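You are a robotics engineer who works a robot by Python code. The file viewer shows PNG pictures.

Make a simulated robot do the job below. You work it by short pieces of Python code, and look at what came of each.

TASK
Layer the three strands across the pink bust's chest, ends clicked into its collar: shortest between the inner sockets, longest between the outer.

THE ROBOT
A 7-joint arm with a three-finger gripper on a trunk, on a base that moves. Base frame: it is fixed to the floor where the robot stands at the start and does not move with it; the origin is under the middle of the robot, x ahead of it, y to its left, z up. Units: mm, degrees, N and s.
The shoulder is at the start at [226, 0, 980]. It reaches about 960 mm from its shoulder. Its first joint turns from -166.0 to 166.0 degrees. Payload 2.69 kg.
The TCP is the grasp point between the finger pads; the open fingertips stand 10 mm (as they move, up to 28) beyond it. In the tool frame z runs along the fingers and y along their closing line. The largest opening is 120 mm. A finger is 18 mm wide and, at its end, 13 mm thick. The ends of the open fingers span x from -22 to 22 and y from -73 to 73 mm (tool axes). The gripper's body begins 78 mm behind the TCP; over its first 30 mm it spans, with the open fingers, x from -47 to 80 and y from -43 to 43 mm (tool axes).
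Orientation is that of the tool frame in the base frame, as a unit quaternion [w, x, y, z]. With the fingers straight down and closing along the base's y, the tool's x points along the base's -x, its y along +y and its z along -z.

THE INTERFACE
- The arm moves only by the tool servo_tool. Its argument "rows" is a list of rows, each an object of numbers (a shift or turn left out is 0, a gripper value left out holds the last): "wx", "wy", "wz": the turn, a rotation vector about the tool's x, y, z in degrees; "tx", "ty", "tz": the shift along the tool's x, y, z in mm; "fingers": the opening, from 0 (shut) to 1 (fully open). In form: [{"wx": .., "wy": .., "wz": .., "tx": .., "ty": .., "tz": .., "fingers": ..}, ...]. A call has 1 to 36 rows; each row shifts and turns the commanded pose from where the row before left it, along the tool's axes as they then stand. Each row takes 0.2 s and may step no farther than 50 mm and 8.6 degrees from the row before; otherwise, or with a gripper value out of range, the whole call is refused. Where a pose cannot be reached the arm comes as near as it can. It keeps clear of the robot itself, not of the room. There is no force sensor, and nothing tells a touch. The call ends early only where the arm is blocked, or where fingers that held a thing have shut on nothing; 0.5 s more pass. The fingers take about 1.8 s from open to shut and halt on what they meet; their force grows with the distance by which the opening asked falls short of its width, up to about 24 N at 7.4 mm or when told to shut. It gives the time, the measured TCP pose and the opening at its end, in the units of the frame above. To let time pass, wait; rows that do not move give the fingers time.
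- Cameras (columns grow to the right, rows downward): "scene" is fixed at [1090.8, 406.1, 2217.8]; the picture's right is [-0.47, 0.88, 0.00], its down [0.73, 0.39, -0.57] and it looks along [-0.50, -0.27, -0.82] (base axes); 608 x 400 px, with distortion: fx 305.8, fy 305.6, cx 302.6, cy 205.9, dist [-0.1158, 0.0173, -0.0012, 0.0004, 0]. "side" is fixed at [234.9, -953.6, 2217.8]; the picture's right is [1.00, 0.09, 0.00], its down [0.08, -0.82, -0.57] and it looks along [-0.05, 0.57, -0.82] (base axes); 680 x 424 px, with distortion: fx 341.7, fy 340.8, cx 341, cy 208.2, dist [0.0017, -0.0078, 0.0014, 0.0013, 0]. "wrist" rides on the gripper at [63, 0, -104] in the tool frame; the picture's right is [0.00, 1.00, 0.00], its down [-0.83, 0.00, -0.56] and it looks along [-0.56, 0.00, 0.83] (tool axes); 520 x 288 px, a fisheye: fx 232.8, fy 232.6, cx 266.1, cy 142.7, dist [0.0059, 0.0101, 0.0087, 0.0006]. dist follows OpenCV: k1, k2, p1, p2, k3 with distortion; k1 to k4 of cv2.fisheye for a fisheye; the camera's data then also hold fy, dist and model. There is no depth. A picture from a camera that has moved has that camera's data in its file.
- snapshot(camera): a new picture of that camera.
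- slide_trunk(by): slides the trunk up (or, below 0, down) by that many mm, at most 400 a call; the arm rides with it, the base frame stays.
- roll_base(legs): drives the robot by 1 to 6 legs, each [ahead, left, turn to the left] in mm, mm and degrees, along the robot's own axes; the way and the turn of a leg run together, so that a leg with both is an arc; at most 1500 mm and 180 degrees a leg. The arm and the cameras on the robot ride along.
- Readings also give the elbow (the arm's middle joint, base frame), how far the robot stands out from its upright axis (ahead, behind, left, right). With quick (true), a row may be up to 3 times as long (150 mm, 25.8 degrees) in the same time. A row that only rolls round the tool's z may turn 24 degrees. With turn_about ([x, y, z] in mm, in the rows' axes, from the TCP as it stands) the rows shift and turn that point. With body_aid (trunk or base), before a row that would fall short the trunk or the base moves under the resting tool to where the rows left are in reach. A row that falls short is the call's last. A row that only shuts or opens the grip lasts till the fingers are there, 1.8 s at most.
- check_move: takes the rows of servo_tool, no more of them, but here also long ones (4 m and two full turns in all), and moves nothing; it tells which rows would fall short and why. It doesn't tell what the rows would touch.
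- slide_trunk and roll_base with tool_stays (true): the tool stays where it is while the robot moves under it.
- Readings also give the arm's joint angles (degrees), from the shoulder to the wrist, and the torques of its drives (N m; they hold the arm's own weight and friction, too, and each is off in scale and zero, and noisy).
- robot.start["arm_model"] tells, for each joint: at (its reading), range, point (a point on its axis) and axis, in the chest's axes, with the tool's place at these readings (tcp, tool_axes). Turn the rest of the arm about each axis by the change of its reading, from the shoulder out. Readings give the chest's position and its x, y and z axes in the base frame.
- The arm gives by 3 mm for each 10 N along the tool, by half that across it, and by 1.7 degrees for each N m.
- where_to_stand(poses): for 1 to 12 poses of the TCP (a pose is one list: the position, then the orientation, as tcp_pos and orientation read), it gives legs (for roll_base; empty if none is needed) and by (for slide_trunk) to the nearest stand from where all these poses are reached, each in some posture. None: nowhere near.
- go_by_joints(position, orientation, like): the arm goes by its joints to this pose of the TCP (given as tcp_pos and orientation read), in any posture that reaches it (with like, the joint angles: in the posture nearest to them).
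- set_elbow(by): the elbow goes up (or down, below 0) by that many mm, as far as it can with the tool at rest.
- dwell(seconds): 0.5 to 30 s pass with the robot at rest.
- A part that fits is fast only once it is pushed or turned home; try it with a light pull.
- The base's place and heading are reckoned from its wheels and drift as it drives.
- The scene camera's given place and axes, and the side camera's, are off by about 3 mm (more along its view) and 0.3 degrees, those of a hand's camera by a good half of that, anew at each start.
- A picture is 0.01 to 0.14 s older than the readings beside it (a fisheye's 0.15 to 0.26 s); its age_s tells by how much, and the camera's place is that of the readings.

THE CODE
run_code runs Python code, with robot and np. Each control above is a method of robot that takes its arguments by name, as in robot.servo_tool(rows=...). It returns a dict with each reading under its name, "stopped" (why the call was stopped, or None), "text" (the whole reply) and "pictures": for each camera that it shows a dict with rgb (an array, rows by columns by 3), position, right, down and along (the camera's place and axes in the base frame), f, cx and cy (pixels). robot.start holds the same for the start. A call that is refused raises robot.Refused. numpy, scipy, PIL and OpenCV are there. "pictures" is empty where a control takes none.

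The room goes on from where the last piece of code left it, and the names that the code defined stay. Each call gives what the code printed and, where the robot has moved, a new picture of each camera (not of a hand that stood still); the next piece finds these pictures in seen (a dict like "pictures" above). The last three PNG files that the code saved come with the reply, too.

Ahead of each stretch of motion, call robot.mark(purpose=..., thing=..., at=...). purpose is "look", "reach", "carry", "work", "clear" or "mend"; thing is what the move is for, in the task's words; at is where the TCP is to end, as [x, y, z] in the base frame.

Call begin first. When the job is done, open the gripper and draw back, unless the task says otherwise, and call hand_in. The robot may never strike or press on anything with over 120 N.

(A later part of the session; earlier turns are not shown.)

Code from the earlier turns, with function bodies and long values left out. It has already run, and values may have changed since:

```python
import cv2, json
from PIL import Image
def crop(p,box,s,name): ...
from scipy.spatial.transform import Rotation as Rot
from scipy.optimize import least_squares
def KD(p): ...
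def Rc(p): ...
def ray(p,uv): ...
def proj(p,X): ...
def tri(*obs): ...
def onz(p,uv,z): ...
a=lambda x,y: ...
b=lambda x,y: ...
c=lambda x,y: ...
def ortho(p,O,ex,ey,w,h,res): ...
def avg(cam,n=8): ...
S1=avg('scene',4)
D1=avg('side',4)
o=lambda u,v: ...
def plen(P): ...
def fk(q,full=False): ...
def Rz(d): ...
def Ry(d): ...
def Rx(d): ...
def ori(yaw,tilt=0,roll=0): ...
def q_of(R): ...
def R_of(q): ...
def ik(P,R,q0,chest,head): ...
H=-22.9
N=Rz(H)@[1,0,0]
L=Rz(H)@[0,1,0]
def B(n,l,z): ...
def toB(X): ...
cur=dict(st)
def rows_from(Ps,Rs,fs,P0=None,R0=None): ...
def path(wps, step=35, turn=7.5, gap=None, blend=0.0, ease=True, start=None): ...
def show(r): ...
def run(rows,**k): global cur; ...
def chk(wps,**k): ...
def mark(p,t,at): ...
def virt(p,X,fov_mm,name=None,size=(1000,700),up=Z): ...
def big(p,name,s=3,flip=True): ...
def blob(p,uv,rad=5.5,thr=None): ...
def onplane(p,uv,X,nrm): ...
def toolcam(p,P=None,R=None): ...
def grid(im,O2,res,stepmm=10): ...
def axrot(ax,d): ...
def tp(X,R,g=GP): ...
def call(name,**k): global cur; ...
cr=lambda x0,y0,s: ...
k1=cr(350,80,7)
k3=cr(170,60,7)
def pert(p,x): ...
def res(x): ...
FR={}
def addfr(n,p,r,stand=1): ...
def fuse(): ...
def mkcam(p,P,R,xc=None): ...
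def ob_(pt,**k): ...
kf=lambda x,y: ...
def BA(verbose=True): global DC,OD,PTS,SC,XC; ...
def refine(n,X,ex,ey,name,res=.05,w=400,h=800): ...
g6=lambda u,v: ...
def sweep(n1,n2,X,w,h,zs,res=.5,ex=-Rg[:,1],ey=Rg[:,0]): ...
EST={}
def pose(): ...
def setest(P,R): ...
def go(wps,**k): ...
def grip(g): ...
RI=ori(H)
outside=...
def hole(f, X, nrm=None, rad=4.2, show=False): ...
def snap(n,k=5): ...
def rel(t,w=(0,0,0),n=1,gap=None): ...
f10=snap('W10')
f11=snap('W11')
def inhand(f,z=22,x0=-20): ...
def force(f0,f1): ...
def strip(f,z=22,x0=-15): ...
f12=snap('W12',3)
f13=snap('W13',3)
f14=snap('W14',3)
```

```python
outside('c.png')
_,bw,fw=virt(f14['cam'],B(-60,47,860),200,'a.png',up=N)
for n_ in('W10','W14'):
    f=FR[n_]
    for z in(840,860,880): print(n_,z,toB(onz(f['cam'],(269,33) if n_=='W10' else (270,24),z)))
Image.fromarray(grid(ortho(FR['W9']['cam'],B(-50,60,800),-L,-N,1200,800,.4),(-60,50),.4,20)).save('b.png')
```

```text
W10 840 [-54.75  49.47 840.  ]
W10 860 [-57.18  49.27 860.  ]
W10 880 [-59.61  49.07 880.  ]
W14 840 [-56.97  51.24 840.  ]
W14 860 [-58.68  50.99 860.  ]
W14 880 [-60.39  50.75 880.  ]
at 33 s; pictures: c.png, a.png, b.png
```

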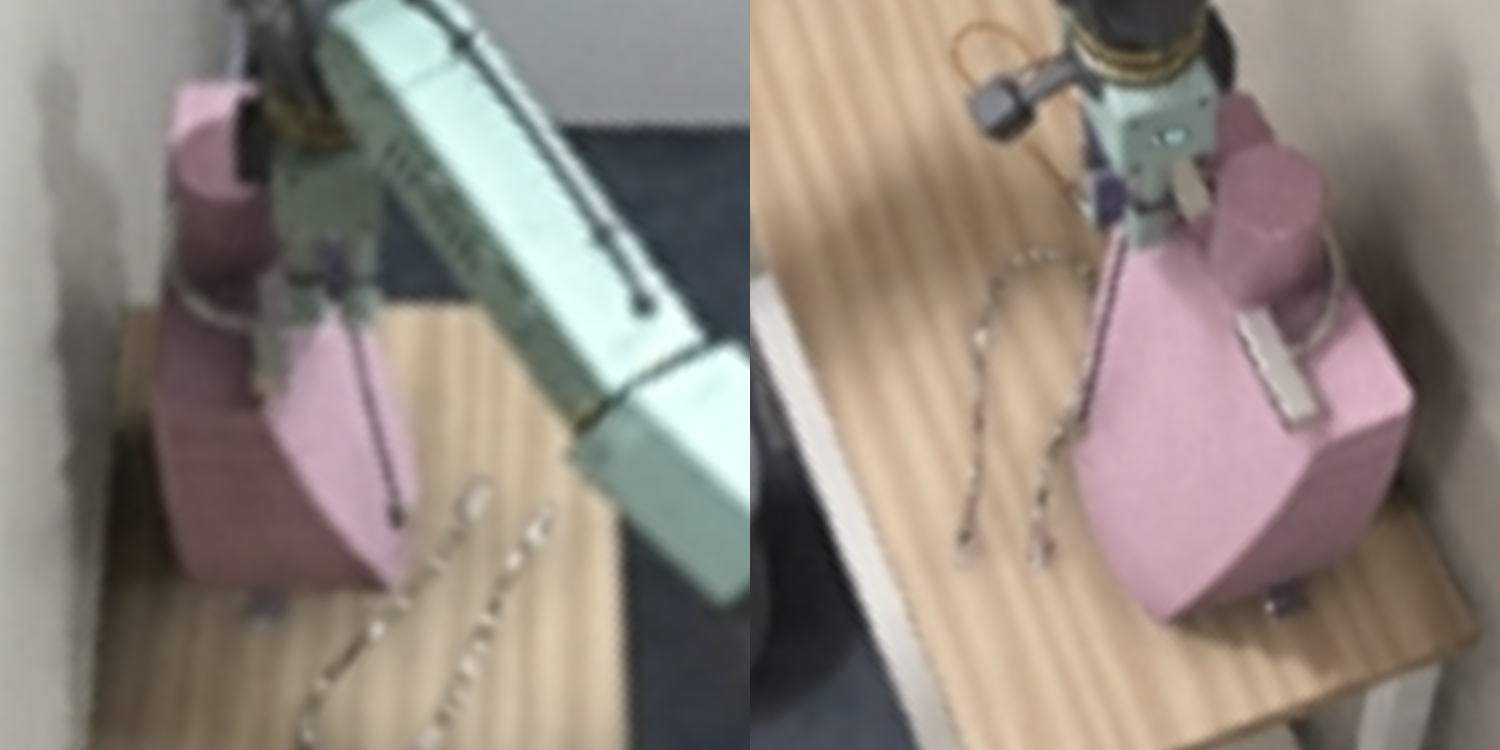

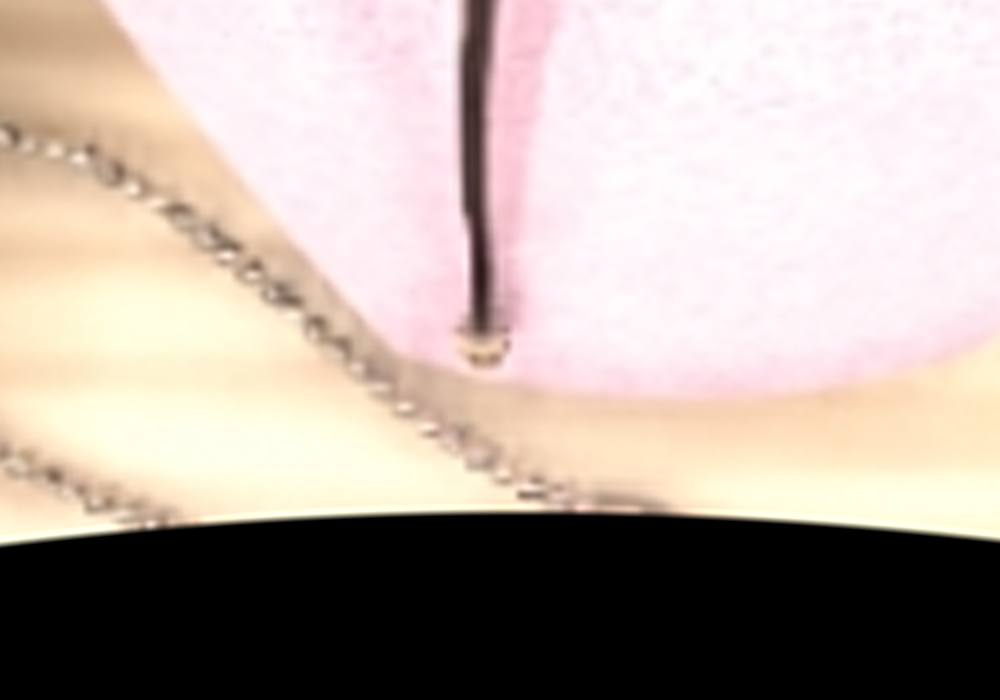

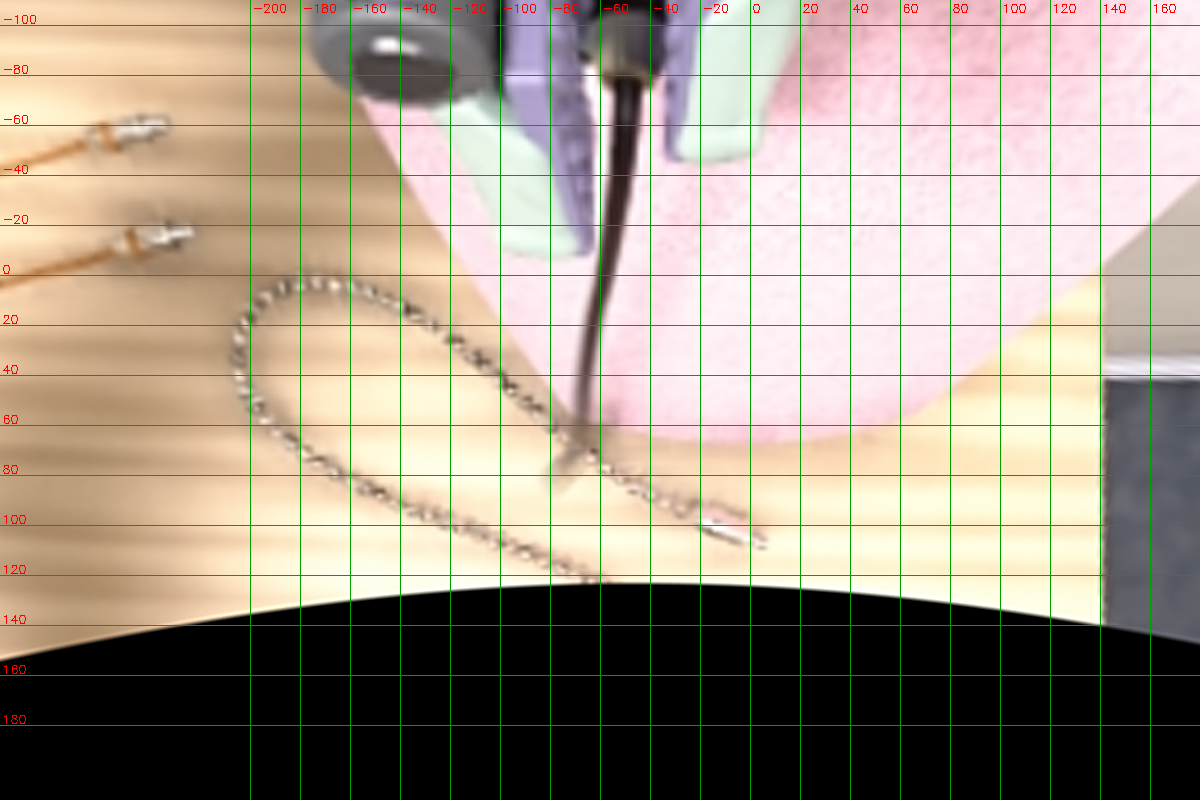

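```python
tc=f14['tc']
print('finger outer corner',onplane(tc,k1(358,120),[21,0,0],np.array([1.,0,0])),onplane(tc,k3(1072,143),[21,0,0],np.array([1.,0,0])),onplane(tc,k3(335,280),[8,0,0],np.array([1.,0,0])))
X,e=tri((Sx,bS(396,520)),(f14['cam'],(270,24))); print('free end',toB(X),e)
GP=np.array([-8,0,24.])
def tp(X,R,back=0): return (np.array(X)-R@(GP+[0,0,back]),R)
Rch=ori(H-10,78,180)
tests=dict(hover=tp(B(-58,51,858),Rch,45),grasp=tp(B(-58,51,858),Rch),mid=tp(B(-130,20,950),ori(H-5,40,90)),R1=tp(B(-14,-41,1056),RI),
 R2=tp(B(-14,-65,1056),axrot(N,12)@RI),R3=tp(B(-14,-89,1056),axrot(N,12)@RI),R3up=tp(B(-40,-89,1075),axrot(N,12)@RI),L2=tp(B(-14,71,1056),axrot(N,-15)@RI),L3=tp(B(-14,95,1056),axrot(N,-15)@RI),
 m1=tp(B(12,243,805),ori(-98)),m2=tp(B(55,255,805),ori(-98)),l1=tp(B(-140,30,805),ori(-140)),high=tp(B(-110,70,1150),ori(H,15)))
for sh in [(-520,-120),(-550,-100),(-590,-40),(-500,-160)]:
    print(sh); ch=B(sh[0],sh[1],1025)-[100,0,0]
    for k,(P,R) in tests.items():
        q0=np.array([-30,115,80,95,-105,-95,-20.]) if k not in('hover','grasp') else np.array([-70,110,110,135,-40,-40,60.])
        q,e=ik(P,R,q0,ch,0); print('  ',k,np.round(q),round(e,1),np.round(toB(ch+fk(q,True)[2][3])))
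```

```text
finger outer corner [21.   74.35  8.44] [21.   31.45 27.39] [  8.   -31.2   26.69]
free end [-54.99  50.81 846.58] [array([ 0.5, -0.2]), array([-0.3,  1.8])]
(-520, -120)
   hover [-100.   89.  109.  143.    8.  -11.   97.] 0.0 [-690.  199. 1004.]
   grasp [-91.  87. 109. 139.  10. -16.  93.] 0.0 [-637.  221.  996.]
   mid [-80.  87.  63. 142. -87. -76.  55.] 0.0 [-572.  238. 1021.]
   R1 [ -35.  119.   76.   84. -119. -105.  -34.] 0.0 [-325.  124. 1208.]
   R2 [ -28.  124.   81.   86. -114. -107.  -39.] 0.0 [-308.   88. 1231.]
   R3 [ -25.  124.   81.   86. -115. -108.  -41.] 0.0 [-298.   78. 1231.]
   R3up [ -28.  124.   76.   89. -116. -111.  -44.] 0.0 [-310.   88. 1233.]
   L2 [ -43.  111.   73.   71. -121. -109.  -17.] 0.0 [-352.  170. 1162.]
   L3 [ -43.  110.   73.   68. -120. -110.  -13.] 0.0 [-353.  171. 1160.]
   m1 [-44.  96.  92.  64. -96. -90.  78.] 0.0 [-348.  196. 1058.]
   m2 [-34.  95.  93.  46. -95. -91.  86.] 0.0 [-294.  161. 1053.]
   l1 [-60.  96.  87. 121. -97. -89.  79.] 0.0 [-442.  231. 1066.]
   high [ -64.  118.   54.   95. -119. -104.  -25.] 0.0 [-472.  186. 1212.]
(-550, -100)
   hover [-93.  89. 109. 142.  10. -18.  92.] 0.0 [-676.  239. 1005.]
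   grasp [-84.  88. 109. 137.  12. -22.  89.] 0.0 [-621.  254. 1000.]
   mid [-75.  92.  66. 139. -84. -73.  50.] 0.0 [-567.  260. 1050.]
   R1 [ -28.  119.   79.   78. -117. -105.  -33.] 0.0 [-326.  120. 1204.]
   R2 [ -21.  123.   84.   79. -112. -108.  -38.] 0.0 [-310.   83. 1224.]
   R3 [ -18.  123.   85.   79. -113. -109.  -40.] 0.0 [-301.   71. 1225.]
   R3up [ -21.  124.   80.   82. -114. -111.  -42.] 0.0 [-315.   81. 1231.]
   L2 [ -37.  111.   74.   65. -119. -108.  -17.] 0.0 [-353.  170. 1163.]
   L3 [ -37.  111.   75.   62. -118. -110.  -13.] 0.0 [-353.  171. 1162.]
   m1 [-39.  95.  92.  59. -96. -91.  78.] 0.0 [-348.  198. 1057.]
   m2 [-27.  94.  93.  37. -95. -92.  87.] 0.1 [-291.  151. 1050.]
   l1 [-54.  97.  88. 117. -97. -89.  77.] 0.0 [-436.  241. 1068.]
   high [ -57.  118.   57.   92. -117. -104.  -27.] 0.0 [-469.  198. 1214.]
(-590, -40)
   hover [-77.  92. 111. 143.  15. -33.  83.] 0.0 [-622.  320. 1024.]
   grasp [-69.  91. 111. 137.  15. -35.  81.] 0.0 [-569.  321. 1022.]
   mid [-63. 100.  70. 137. -80. -70.  38.] 0.0 [-534.  310. 1097.]
   R1 [ -15.  118.   83.   68. -114. -107.  -35.] 0.0 [-320.  127. 1198.]
   R2 [  -7.  121.   88.   67. -108. -111.  -38.] 0.0 [-305.   84. 1210.]
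   R3 [  -4.  121.   88.   66. -108. -111.  -40.] 0.0 [-298.   68. 1209.]
   R3up [  -7.  124.   86.   70. -112. -112.  -42.] 0.0 [-314.   80. 1226.]
   L2 [ -27.  112.   76.   60. -118. -107.  -20.] 0.0 [-351.  192. 1165.]
   L3 [ -28.  111.   77.   57. -117. -108.  -17.] 0.0 [-353.  195. 1164.]
   m1 [-31.  95.  93.  56. -96. -91.  73.] 0.0 [-351.  230. 1056.]
   m2 [-18.  94.  93.  32. -95. -92.  84.] 0.1 [-297.  170. 1049.]
   l1 [-43.  97.  89. 112. -97. -89.  71.] 0.0 [-412.  272. 1069.]
   high [ -46.  119.   59.   89. -113. -105.  -34.] 0.0 [-451.  234. 1216.]
(-500, -160)
   hover [-106.   89.  109.  139.    3.   -2.  101.] 0.0 [-700.  141. 1010.]
   grasp [-97.  87. 109. 136.   5.  -7.  98.] 0.0 [-652.  167.  997.]
   mid [-86.  82.  62. 140. -89. -78.  64.] 0.0 [-586.  190.  991.]
   R1 [ -42.  119.   75.   87. -119. -104.  -30.] 0.0 [-336.  105. 1209.]
   R2 [ -36.  123.   78.   90. -114. -107.  -36.] 0.0 [-315.   76. 1228.]
   R3 [ -33.  123.   78.   91. -115. -107.  -39.] 0.0 [-306.   67. 1230.]
   R3up [ -36.  124.   73.   93. -117. -110.  -41.] 0.0 [-321.   75. 1235.]
   L2 [ -47.  110.   72.   70. -120. -110.  -12.] 0.0 [-352.  142. 1159.]
   L3 [ -47.  110.   73.   66. -119. -112.   -9.] 0.0 [-351.  142. 1158.]
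   m1 [-47.  95.  92.  61. -96. -91.  83.] 0.0 [-341.  163. 1057.]
   m2 [-36.  95.  93.  42. -95. -91.  91.] 0.0 [-283.  128. 1052.]
   l1 [-66.  96.  87. 121. -97. -89.  85.] 0.0 [-461.  197. 1065.]
   high [ -69.  117.   54.   95. -119. -105.  -19.] 0.0 [-480.  152. 1207.]
at 33 s; pictures: none, as the robot has not moved
```

```python
tests.update(R2=tp(B(-14,-65,1056),axrot(N,20)@RI),R3=tp(B(-14,-89,1056),axrot(N,20)@RI),R3up=tp(B(-60,-89,1058),axrot(N,20)@RI),L2=tp(B(-14,71,1056),axrot(N,-20)@RI),L3=tp(B(-14,95,1056),axrot(N,-20)@RI))
for sh in [(-585,-60),(-570,-70),(-560,-90)]:
    print(sh); ch=B(sh[0],sh[1],1025)-[100,0,0]
    for k,(P,R) in tests.items():
        q0=np.array([-30,115,80,95,-105,-95,-20.]) if k not in('hover','grasp') else np.array([-70,110,110,135,-40,-40,60.])
        q,e=ik(P,R,q0,ch,0); print('  ',k,np.round(q),round(e,1))
# ask the robot about the same poses, shifted as if the base stood at (-570,-70)
shn=np.array(cur['chest position'])+[100,0,0]; print(toB(shn))
dB=B(-570,-70,shn[2])-shn; print(dB)
P0,R0=pose()
def turnway(Pa,Pb,a,b,n=6,bulge=0):
    return [(np.array(Pa)+(np.array(Pb)-Pa)*s+bulge*np.sin(np.pi*s),ori(*(np.array(a)+(np.array(b)-np.array(a))*s))) for s in np.linspace(0,1,n+1)[1:]]
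w=[(B(-130,47,1060),ori(H,15,20))]+turnway(B(-130,47,1060),tests['hover'][0],(H,15,20),(H-10,78,180),12)+[tests['grasp']]
print(robot.check_move(rows=rows_from([p-dB for p,_ in w],[r for _,r in w],[None]*len(w)))['text'])
w=[tests[k] for k in('R1','R2','R3','R3up','R1','L2','L3')]
print(robot.check_move(rows=rows_from([p-dB for p,_ in w],[r for _,r in w],[None]*len(w)))['text'])
```

```text
(-585, -60)
   hover [-81.  91. 110. 142.  13. -29.  86.] 0.0
   grasp [-73.  90. 110. 136.  14. -31.  83.] 0.0
   mid [-66.  98.  69. 137. -81. -70.  41.] 0.0
   R1 [ -18.  118.   82.   69. -114. -107.  -34.] 0.0
   R2 [  -7.  122.   91.   69. -105. -113.  -37.] 0.0
   R3 [  -3.  122.   91.   68. -105. -114.  -39.] 0.0
   R3up [ -10.  124.   86.   80. -109. -114.  -46.] 0.0
   L2 [ -29.  110.   75.   58. -120. -108.  -18.] 0.0
   L3 [ -30.  109.   75.   55. -119. -110.  -14.] 0.0
   m1 [-32.  95.  93.  55. -96. -91.  75.] 0.0
   m2 [-18.  94.  93.  28. -94. -92.  88.] 0.1
   l1 [-46.  97.  89. 112. -97. -89.  74.] 0.0
   high [ -47.  118.   58.   89. -113. -106.  -32.] 0.0
(-570, -70)
   hover [-86.  90. 110. 143.  13. -26.  88.] 0.0
   grasp [-77.  90. 110. 137.  14. -29.  85.] 0.0
   mid [-69.  96.  68. 138. -82. -71.  43.] 0.0
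   R1 [ -22.  119.   81.   73. -116. -106.  -34.] 0.0
   R2 [ -10.  123.   90.   74. -106. -113.  -39.] 0.0
   R3 [  -7.  123.   90.   73. -107. -113.  -41.] 0.0
   R3up [ -14.  124.   84.   84. -110. -114.  -48.] 0.0
   L2 [ -33.  109.   74.   62. -121. -108.  -18.] 0.0
   L3 [ -33.  109.   74.   58. -120. -109.  -15.] 0.0
   m1 [-35.  95.  93.  58. -96. -91.  75.] 0.0
   m2 [-23.  94.  93.  36. -95. -92.  85.] 0.1
   l1 [-49.  97.  88. 115. -97. -89.  74.] 0.0
   high [ -51.  118.   57.   91. -114. -105.  -31.] 0.0
(-560, -90)
   hover [-90.  89. 109. 142.  11. -21.  91.] 0.0
   grasp [-81.  88. 109. 137.  13. -24.  87.] 0.0
   mid [-73.  93.  67. 139. -84. -72.  48.] 0.0
   R1 [ -25.  119.   80.   75. -116. -106.  -33.] 0.0
   R2 [ -15.  124.   88.   77. -107. -112.  -38.] 0.0
   R3 [ -12.  124.   89.   76. -108. -112.  -41.] 0.0
   R3up [ -18.  124.   82.   87. -110. -113.  -47.] 0.0
   L2 [ -35.  109.   73.   62. -121. -109.  -17.] 0.0
   L3 [ -35.  109.   74.   58. -120. -110.  -13.] 0.0
   m1 [-37.  95.  92.  58. -96. -91.  77.] 0.0
   m2 [-24.  94.  93.  35. -95. -92.  88.] 0.1
   l1 [-52.  97.  88. 115. -97. -89.  76.] 0.0
   high [ -55.  118.   57.   92. -116. -105.  -28.] 0.0
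[-538.8   176.12 1024.5 ]
[-124.51 -214.58    0.  ]
every row is in reach
every row is in reach
at 33 s; pictures: scene, wrist, side
```

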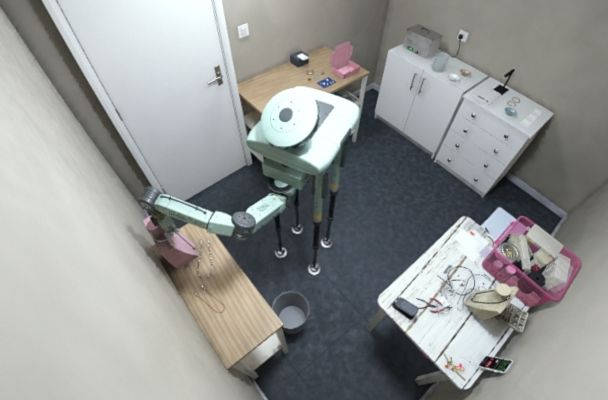

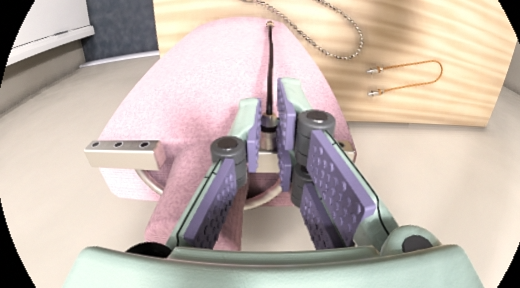

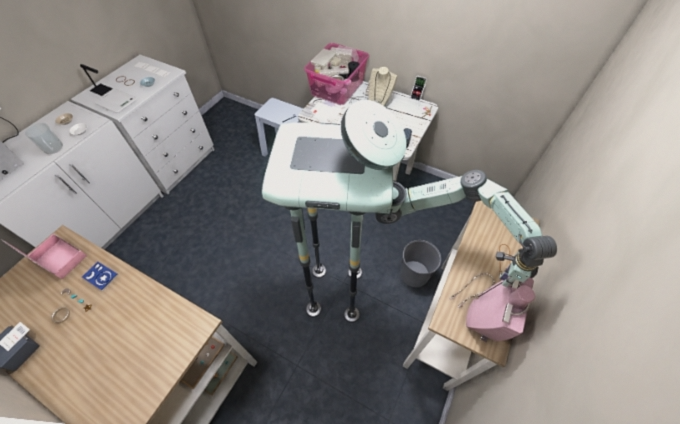

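```python
print(tri((S1,(272,122)),(D1,(221,321))))
print('leg',onz(D1,(254,364),0),onz(S1,(279,190),0),'door',onz(S1,(168,210),0),onz(S1,(240,168),0))
im=np.hstack([ortho(p,(100,-350,0),(0,-1,0),(-1,0,0),700,700,2.) for p in (Sx,Dx)]).copy()
for dx in(0,700):
    for fx,fy in[(100,-155),(100,135),(-153,135),(-153,-155)]:
        cv2.circle(im,(int(350+dx-(fy-313+350)/2),int(350-(fx+3-100)/2)),25,(255,0,0),2)
Image.fromarray(im).save('a.png')
```

```text
(array([-297.65, -574.02,  804.84]), [array([-0.4,  0.3]), array([-0.6, -0.5])])
leg [-323.77 -592.68    0.  ] [-316.44 -583.01    0.  ] door [  341.51 -1351.26     0.  ] [ -371.89 -1055.44     0.  ]
at 33 s; pictures: a.png
```

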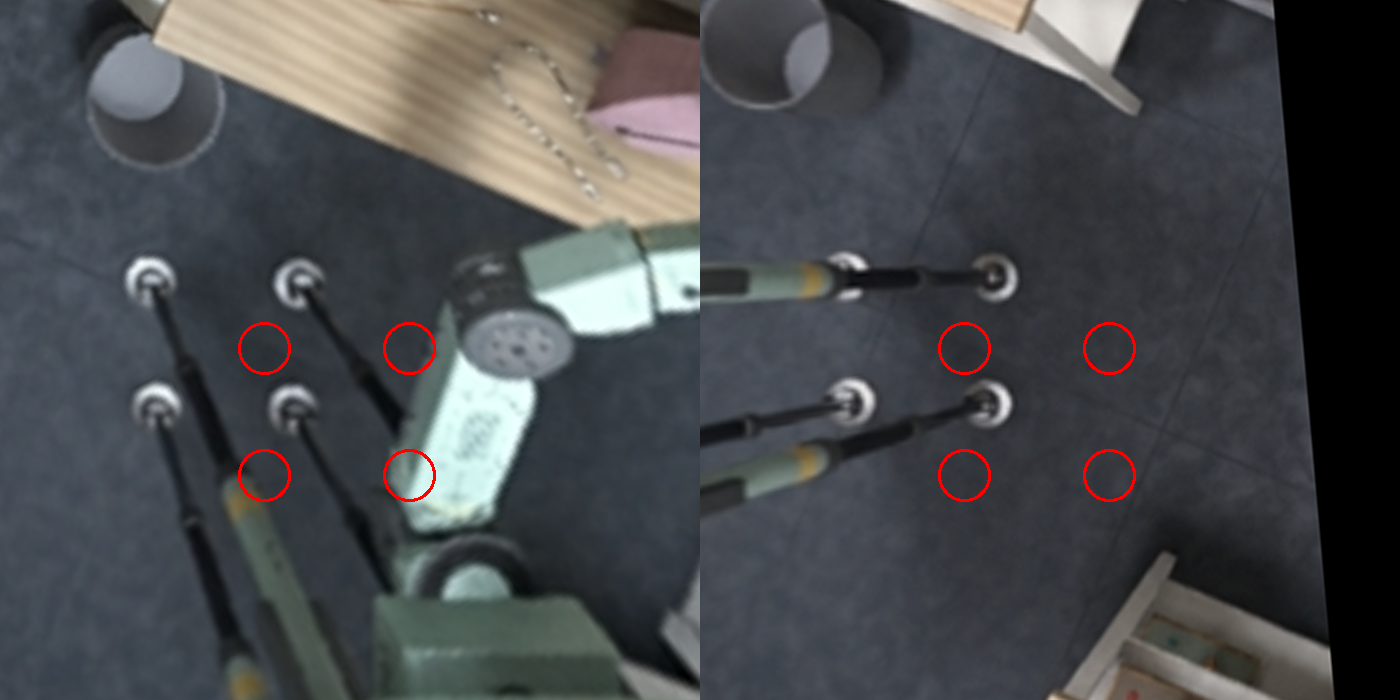

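```python
mark('clear','shortest strand, first end',B(-130,47,1065))
run([dict(tx=-1.2,fingers=28/120),dict(tx=1,tz=-2)]+rows_from(*path([(B(-60,48,1088),RI,20),(B(-130,47,1065),ori(H,15,20))],gap=28,blend=1,start=(B(-24.5,48,1082),f14['Rf']))))
f15=snap('W15',3); print(cur['text'])
mark('reach','shortest strand, second end',tests['grasp'][0])
call('roll_base',legs=[[-117,-213,0]],tool_stays=True); print(cur['text'])
f16=snap('W16',4); f16['stand']=2
big(f15['p'],'a.png');big(f16['p'],'b.png')
```

```text
stopped None | t 35.0 B [-131.35   47.54 1067.3 ] gap 27.9 q [-21.9, 114.2, 61.5, 112.7, -109.3, -100.9, -55.6] tau [0.66, 14.95, -7.82, -4.52, 0.3, -0.01, 0.13] chest [254.1, -91.8, 1024.9]
W15 fused B [-131.16   47.38 1068.13] rot vs RI [ -3.2  -14.67 -19.66]
time_s: 35.0
tcp_pos: [679.5, -368.1, 1067.3]
orientation: [0.13, 0.361, 0.923, -0.002]
finger_gap: 27.9
joint angles: [-21.9, 114.2, 61.5, 112.7, -109.3, -100.9, -55.6]
joint torques: [0.66, 14.95, -7.82, -4.52, 0.3, -0.01, 0.13]
elbow: [661.7, -4.1, 1187.9]
joints allow a turn about the tool's z of: [230.0, -120.0]
trunk travel left (down, up): [-601.0, 12.0]
robot x, y, heading: [127.4, -91.8, -0.2]
stands out: [607.0, 306.0, 306.0, 316.0]
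chest position: [254.1, -91.8, 1024.9]
chest axes: [[1.0, -0.0027, 0.0], [0.0027, 1.0, 0.0001], [0.0, -0.0001, 1.0]]
stopped None | t 40.4 B [-130.99   50.29 1067.4 ] gap 27.9 q [-48.6, 100.8, 54.7, 109.4, -102.8, -107.7, -23.3] tau [0.05, 16.36, -8.32, -2.41, 0.33, 0.42, 0.11] chest [138.8, -301.9, 1024.5]
time_s: 40.4
tcp_pos: [680.9, -365.7, 1067.4]
orientation: [0.13, 0.362, 0.923, -0.002]
finger_gap: 27.9
joint angles: [-48.6, 100.8, 54.7, 109.4, -102.8, -107.7, -23.3]
joint torques: [0.05, 16.36, -8.32, -2.41, 0.33, 0.42, 0.11]
elbow: [492.0, -61.1, 1113.7]
trunk travel left (down, up): [-601.0, 12.0]
robot x, y, heading: [13.2, -298.0, -0.3]
stands out: [709.0, 306.0, 317.0, 306.0]
chest position: [138.8, -301.9, 1024.5]
chest axes: [[1.0, -0.0033, 0.0002], [0.0033, 1.0, -0.0001], [-0.0002, 0.0001, 1.0]]
W16 fused B [-131.39   50.56 1067.63] rot vs RI [ -3.24 -14.69 -19.8 ]
at 40 s; pictures: scene, wrist, side, a.png, b.png
```

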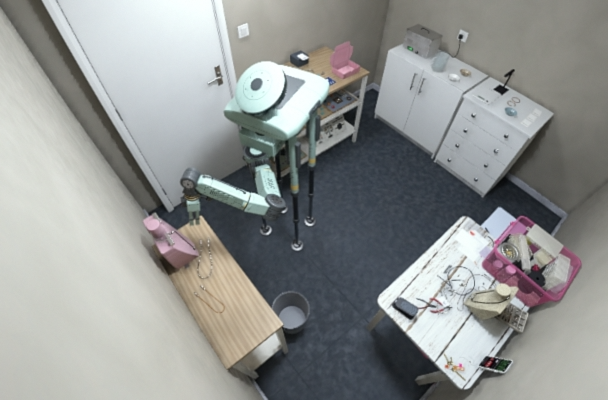

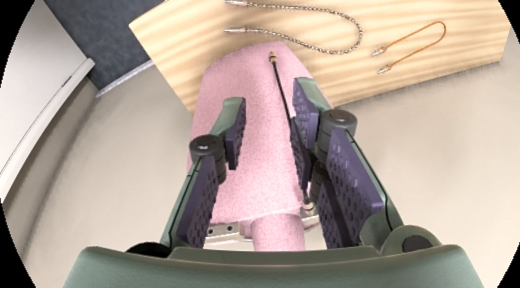

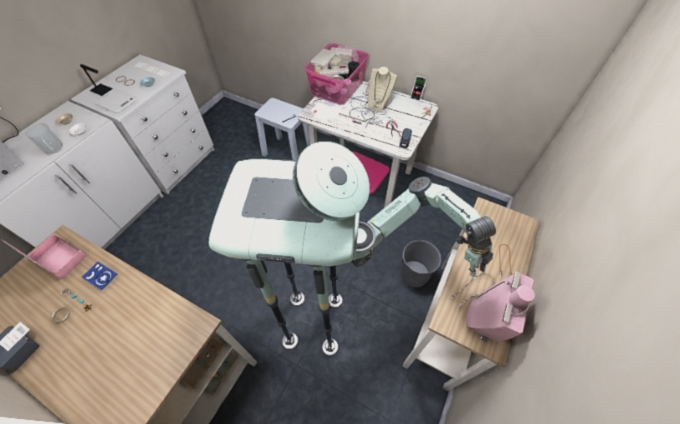

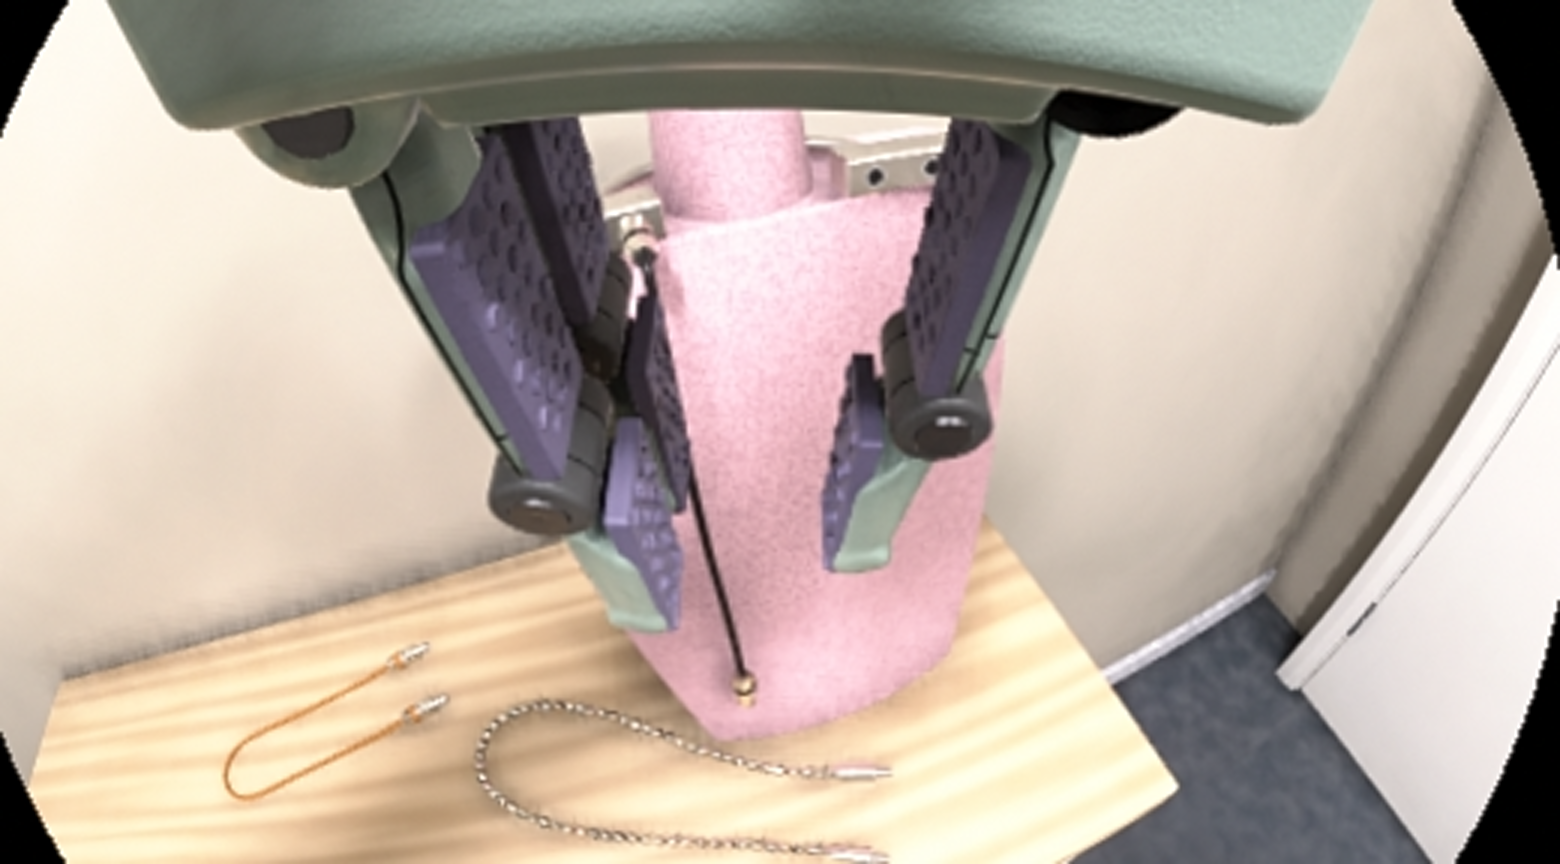

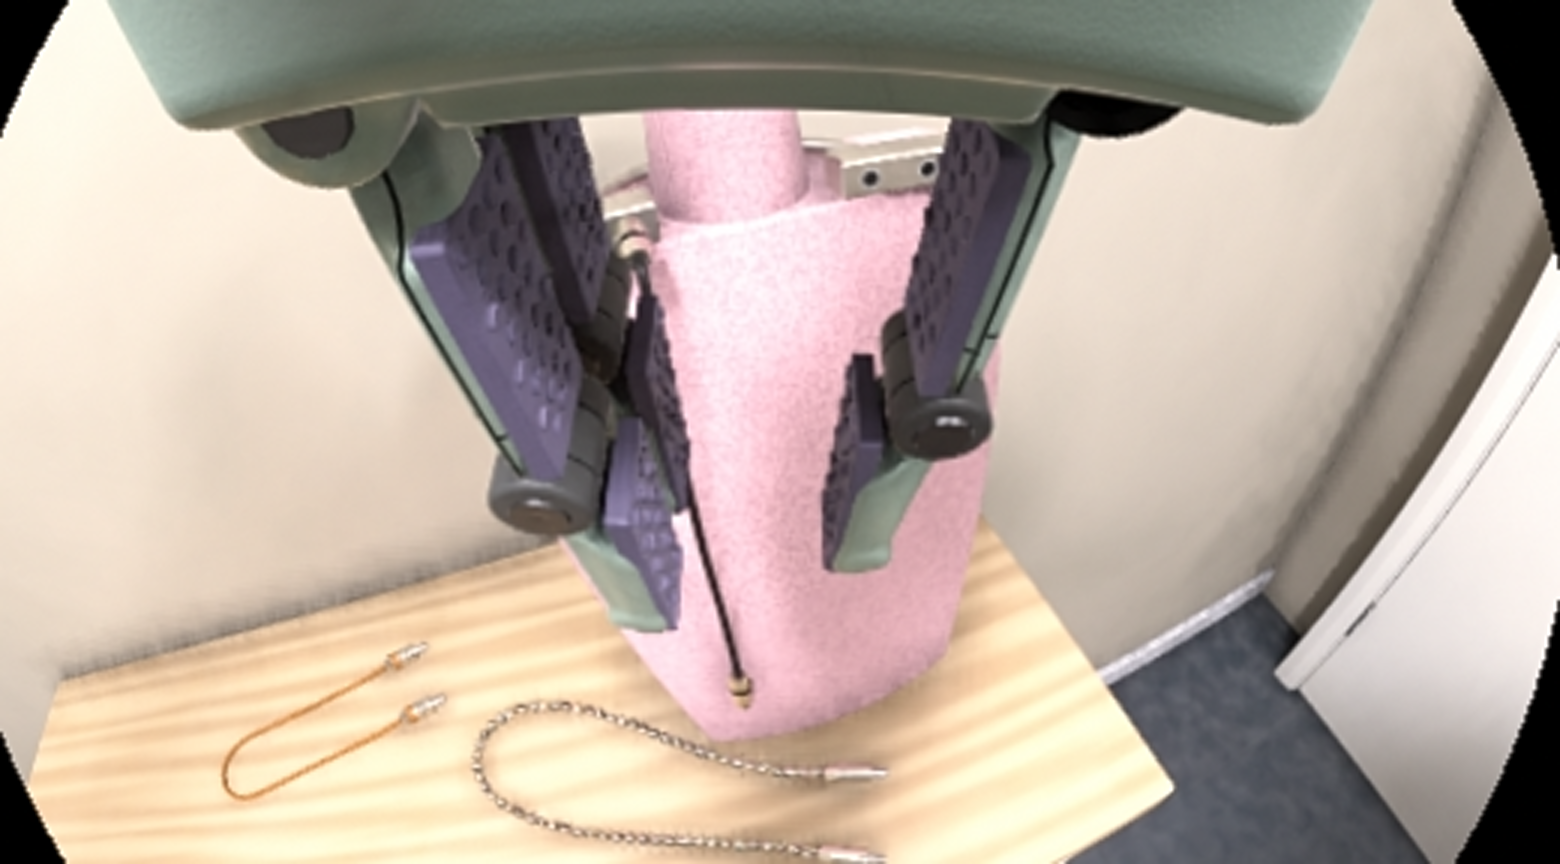

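```python
g15,g16=[np.asarray(f['p']['rgb']).mean(2).astype(np.uint8) for f in(f15,f16)]
pts=[(kf(876,177),'R1'),(kf(932,167),'R2'),(kf(408,655),805),(kf(422,708),805),(kf(232,780),801),(kf(495,722),803),(kf(490,800),803),(kf(875,773),805),(kf(1178,787),799),(kf(62,681),799),(kf(638,238),1058),(kf(1298,688),0)]
u0=np.array([p for p,_ in pts],np.float32); u1,stt,_=cv2.calcOpticalFlowPyrLK(g15,g16,u0,None,winSize=(11,11),maxLevel=1)
X=np.array([onz(f15['cam'],p,PTS[z][2] if isinstance(z,str) else z) for p,z in pts]); print(u1-u0)
PIV=B(0,0,0)
def F(x):
    Q=Rz(x[3]); Rr=Rot.from_rotvec([x[4],x[5],0],degrees=True).as_matrix()
    return np.r_[((proj(mkcam(f16['p'],Q@(f16['Pf']-PIV)+PIV+x[:3],Rr@Q@f16['Rf']),X)-u1)/.2).ravel(),x[2]/.6,x[4:]/.15]
s=least_squares(F,np.zeros(6),loss='soft_l1'); print(s.x,s.fun)
DR=np.r_[s.x[:2],0]; QR=Rz(s.x[3])
def fix(P,R): return QR@(np.array(P,float)-PIV)+PIV+DR,QR@R
def addfr(n,p,r,stand=2):
    p=dict(p); p['position']=fix(p['position'],np.eye(3))[0]
    for k in('right','down','along'): p[k]=QR@p[k]
    P,R=fix(r['tcp_pos'],R_of(r['orientation'])); FR[n]=dict(p=p,P=P,R=R,stand=stand,gap=r['finger_gap'])
def pose():
    if EST.get('id') is cur: return EST['P'].copy(),EST['R'].copy()
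    return fix(cur['tcp_pos'],R_of(cur['orientation']))
def go(wps,**k):
    r=run(rows_from(*path(wps,**k)))
    P,R=pose(); print('   read-cmd (n,l,z)',toB(P)-toB(wps[-1][0]),Rot.from_matrix(R@wps[-1][1].T).as_rotvec(degrees=True))
    return r
_snap=snap
def snap(n,k=4):
    f=_snap(n,k); setest(f['Pf'],f['Rf']); return f
f16=snap('W16')
outside('c.png')
print([ (toB(t[0]),t[1]) for t in [tri((f15['cam'],kf(744,688)),(f14['cam'],bw(483,347)))]])
Rch=ori(H-10,78,180); Ph=tp(B(-57,51,855),Rch,40)[0]
P0,R0=pose()
w=turnway(P0,Ph,(H,15,20),(H-10,78,180),12,bulge=-10*N); chk(w,turn=8.4)
```

```text
[[  1.55  -0.71]
 [  0.87  -0.42]
 [  1.1   -0.07]
 [  2.28  -1.18]
 [  0.54   0.03]
 [-86.63 -39.05]
 [ 31.2   75.89]
 [ -2.97  -6.1 ]
 [  1.36  -0.33]
 [ -0.66   0.54]
 [  1.41  -0.69]
 [  0.52   0.16]]
[-1.07 -4.39  0.99  0.15  0.04  0.16] [  -1.92    0.89    0.96   -0.38   -1.57   -0.02   -7.29    5.46    0.47   -0.04  437.61  194.64 -151.36 -380.05   20.58   28.56   -1.5    -1.2     5.61
   -2.26    0.55   -0.28   -0.2    -0.84    1.65    0.27    1.04]
W16 fused B [-130.8    45.76 1067.63] rot vs RI [ -3.22 -14.69 -19.65]
[(array([-58.94,  50.08, 853.78]), [array([ 0.3, -0. ]), array([-0.3, -0. ])])]
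23 rows: every row is in reach
at 40 s; pictures: scene, wrist, side, c.png
```

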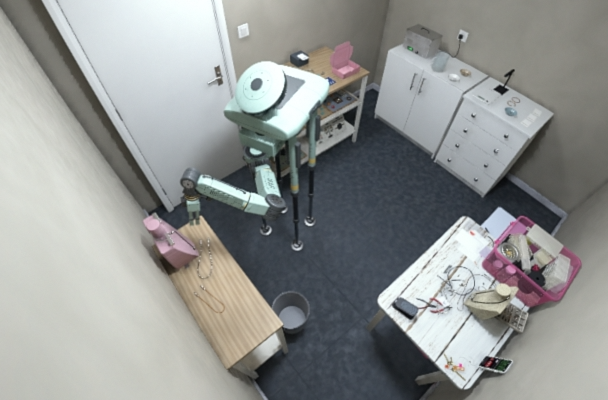

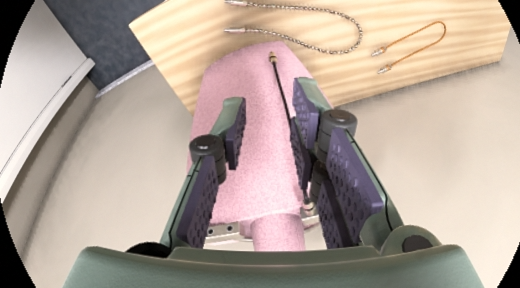

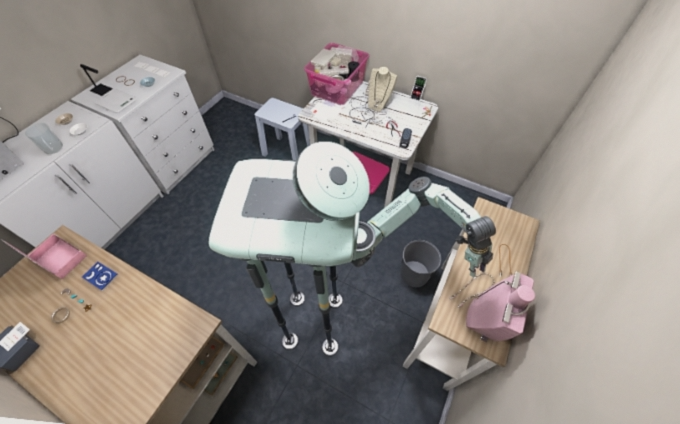

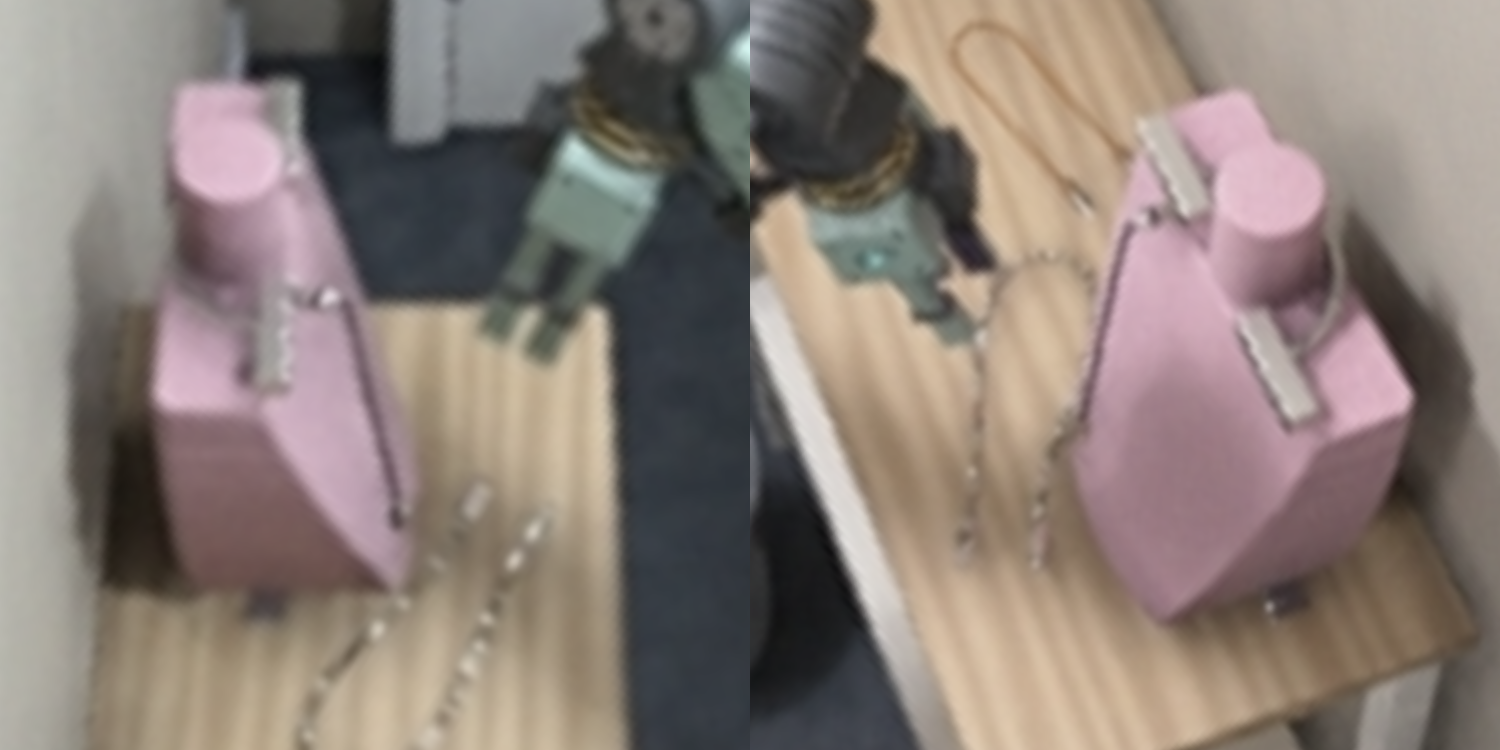

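```python
mark('reach','shortest strand, second end',tp(B(-57,51,855),Rch)[0])
go(w,turn=8.4,gap=26)
f17=snap('W17',6); big(f17['p'],'a.png',flip=False)
Image.fromarray(grid(ortho(f17['tc'],(0,0,64),(0,-1,0),(1,0,0),700,900,.1),(0,0),.1)).save('b.png')
outside('c.png',B(-120,50,880),520)
```

```text
stopped None | t 45.4 B [-115.8    61.48  874.2 ] gap 25.2 q [-91.8, 70.4, 104.9, 142.9, -21.5, -27.1, 134.1] tau [0.66, 11.63, -8.25, 3.56, 0.44, 1.22, 0.03] chest [139.0, -302.0, 1024.3]
   read-cmd (n,l,z) [ 1.21 -0.1  -1.93] [ 0.07  0.01 -0.09]
W17 fused B [-116.34   61.85  874.3 ] rot vs RI [-95.86  50.79 133.64]
at 45 s; pictures: scene, wrist, side, a.png, b.png, c.png
```

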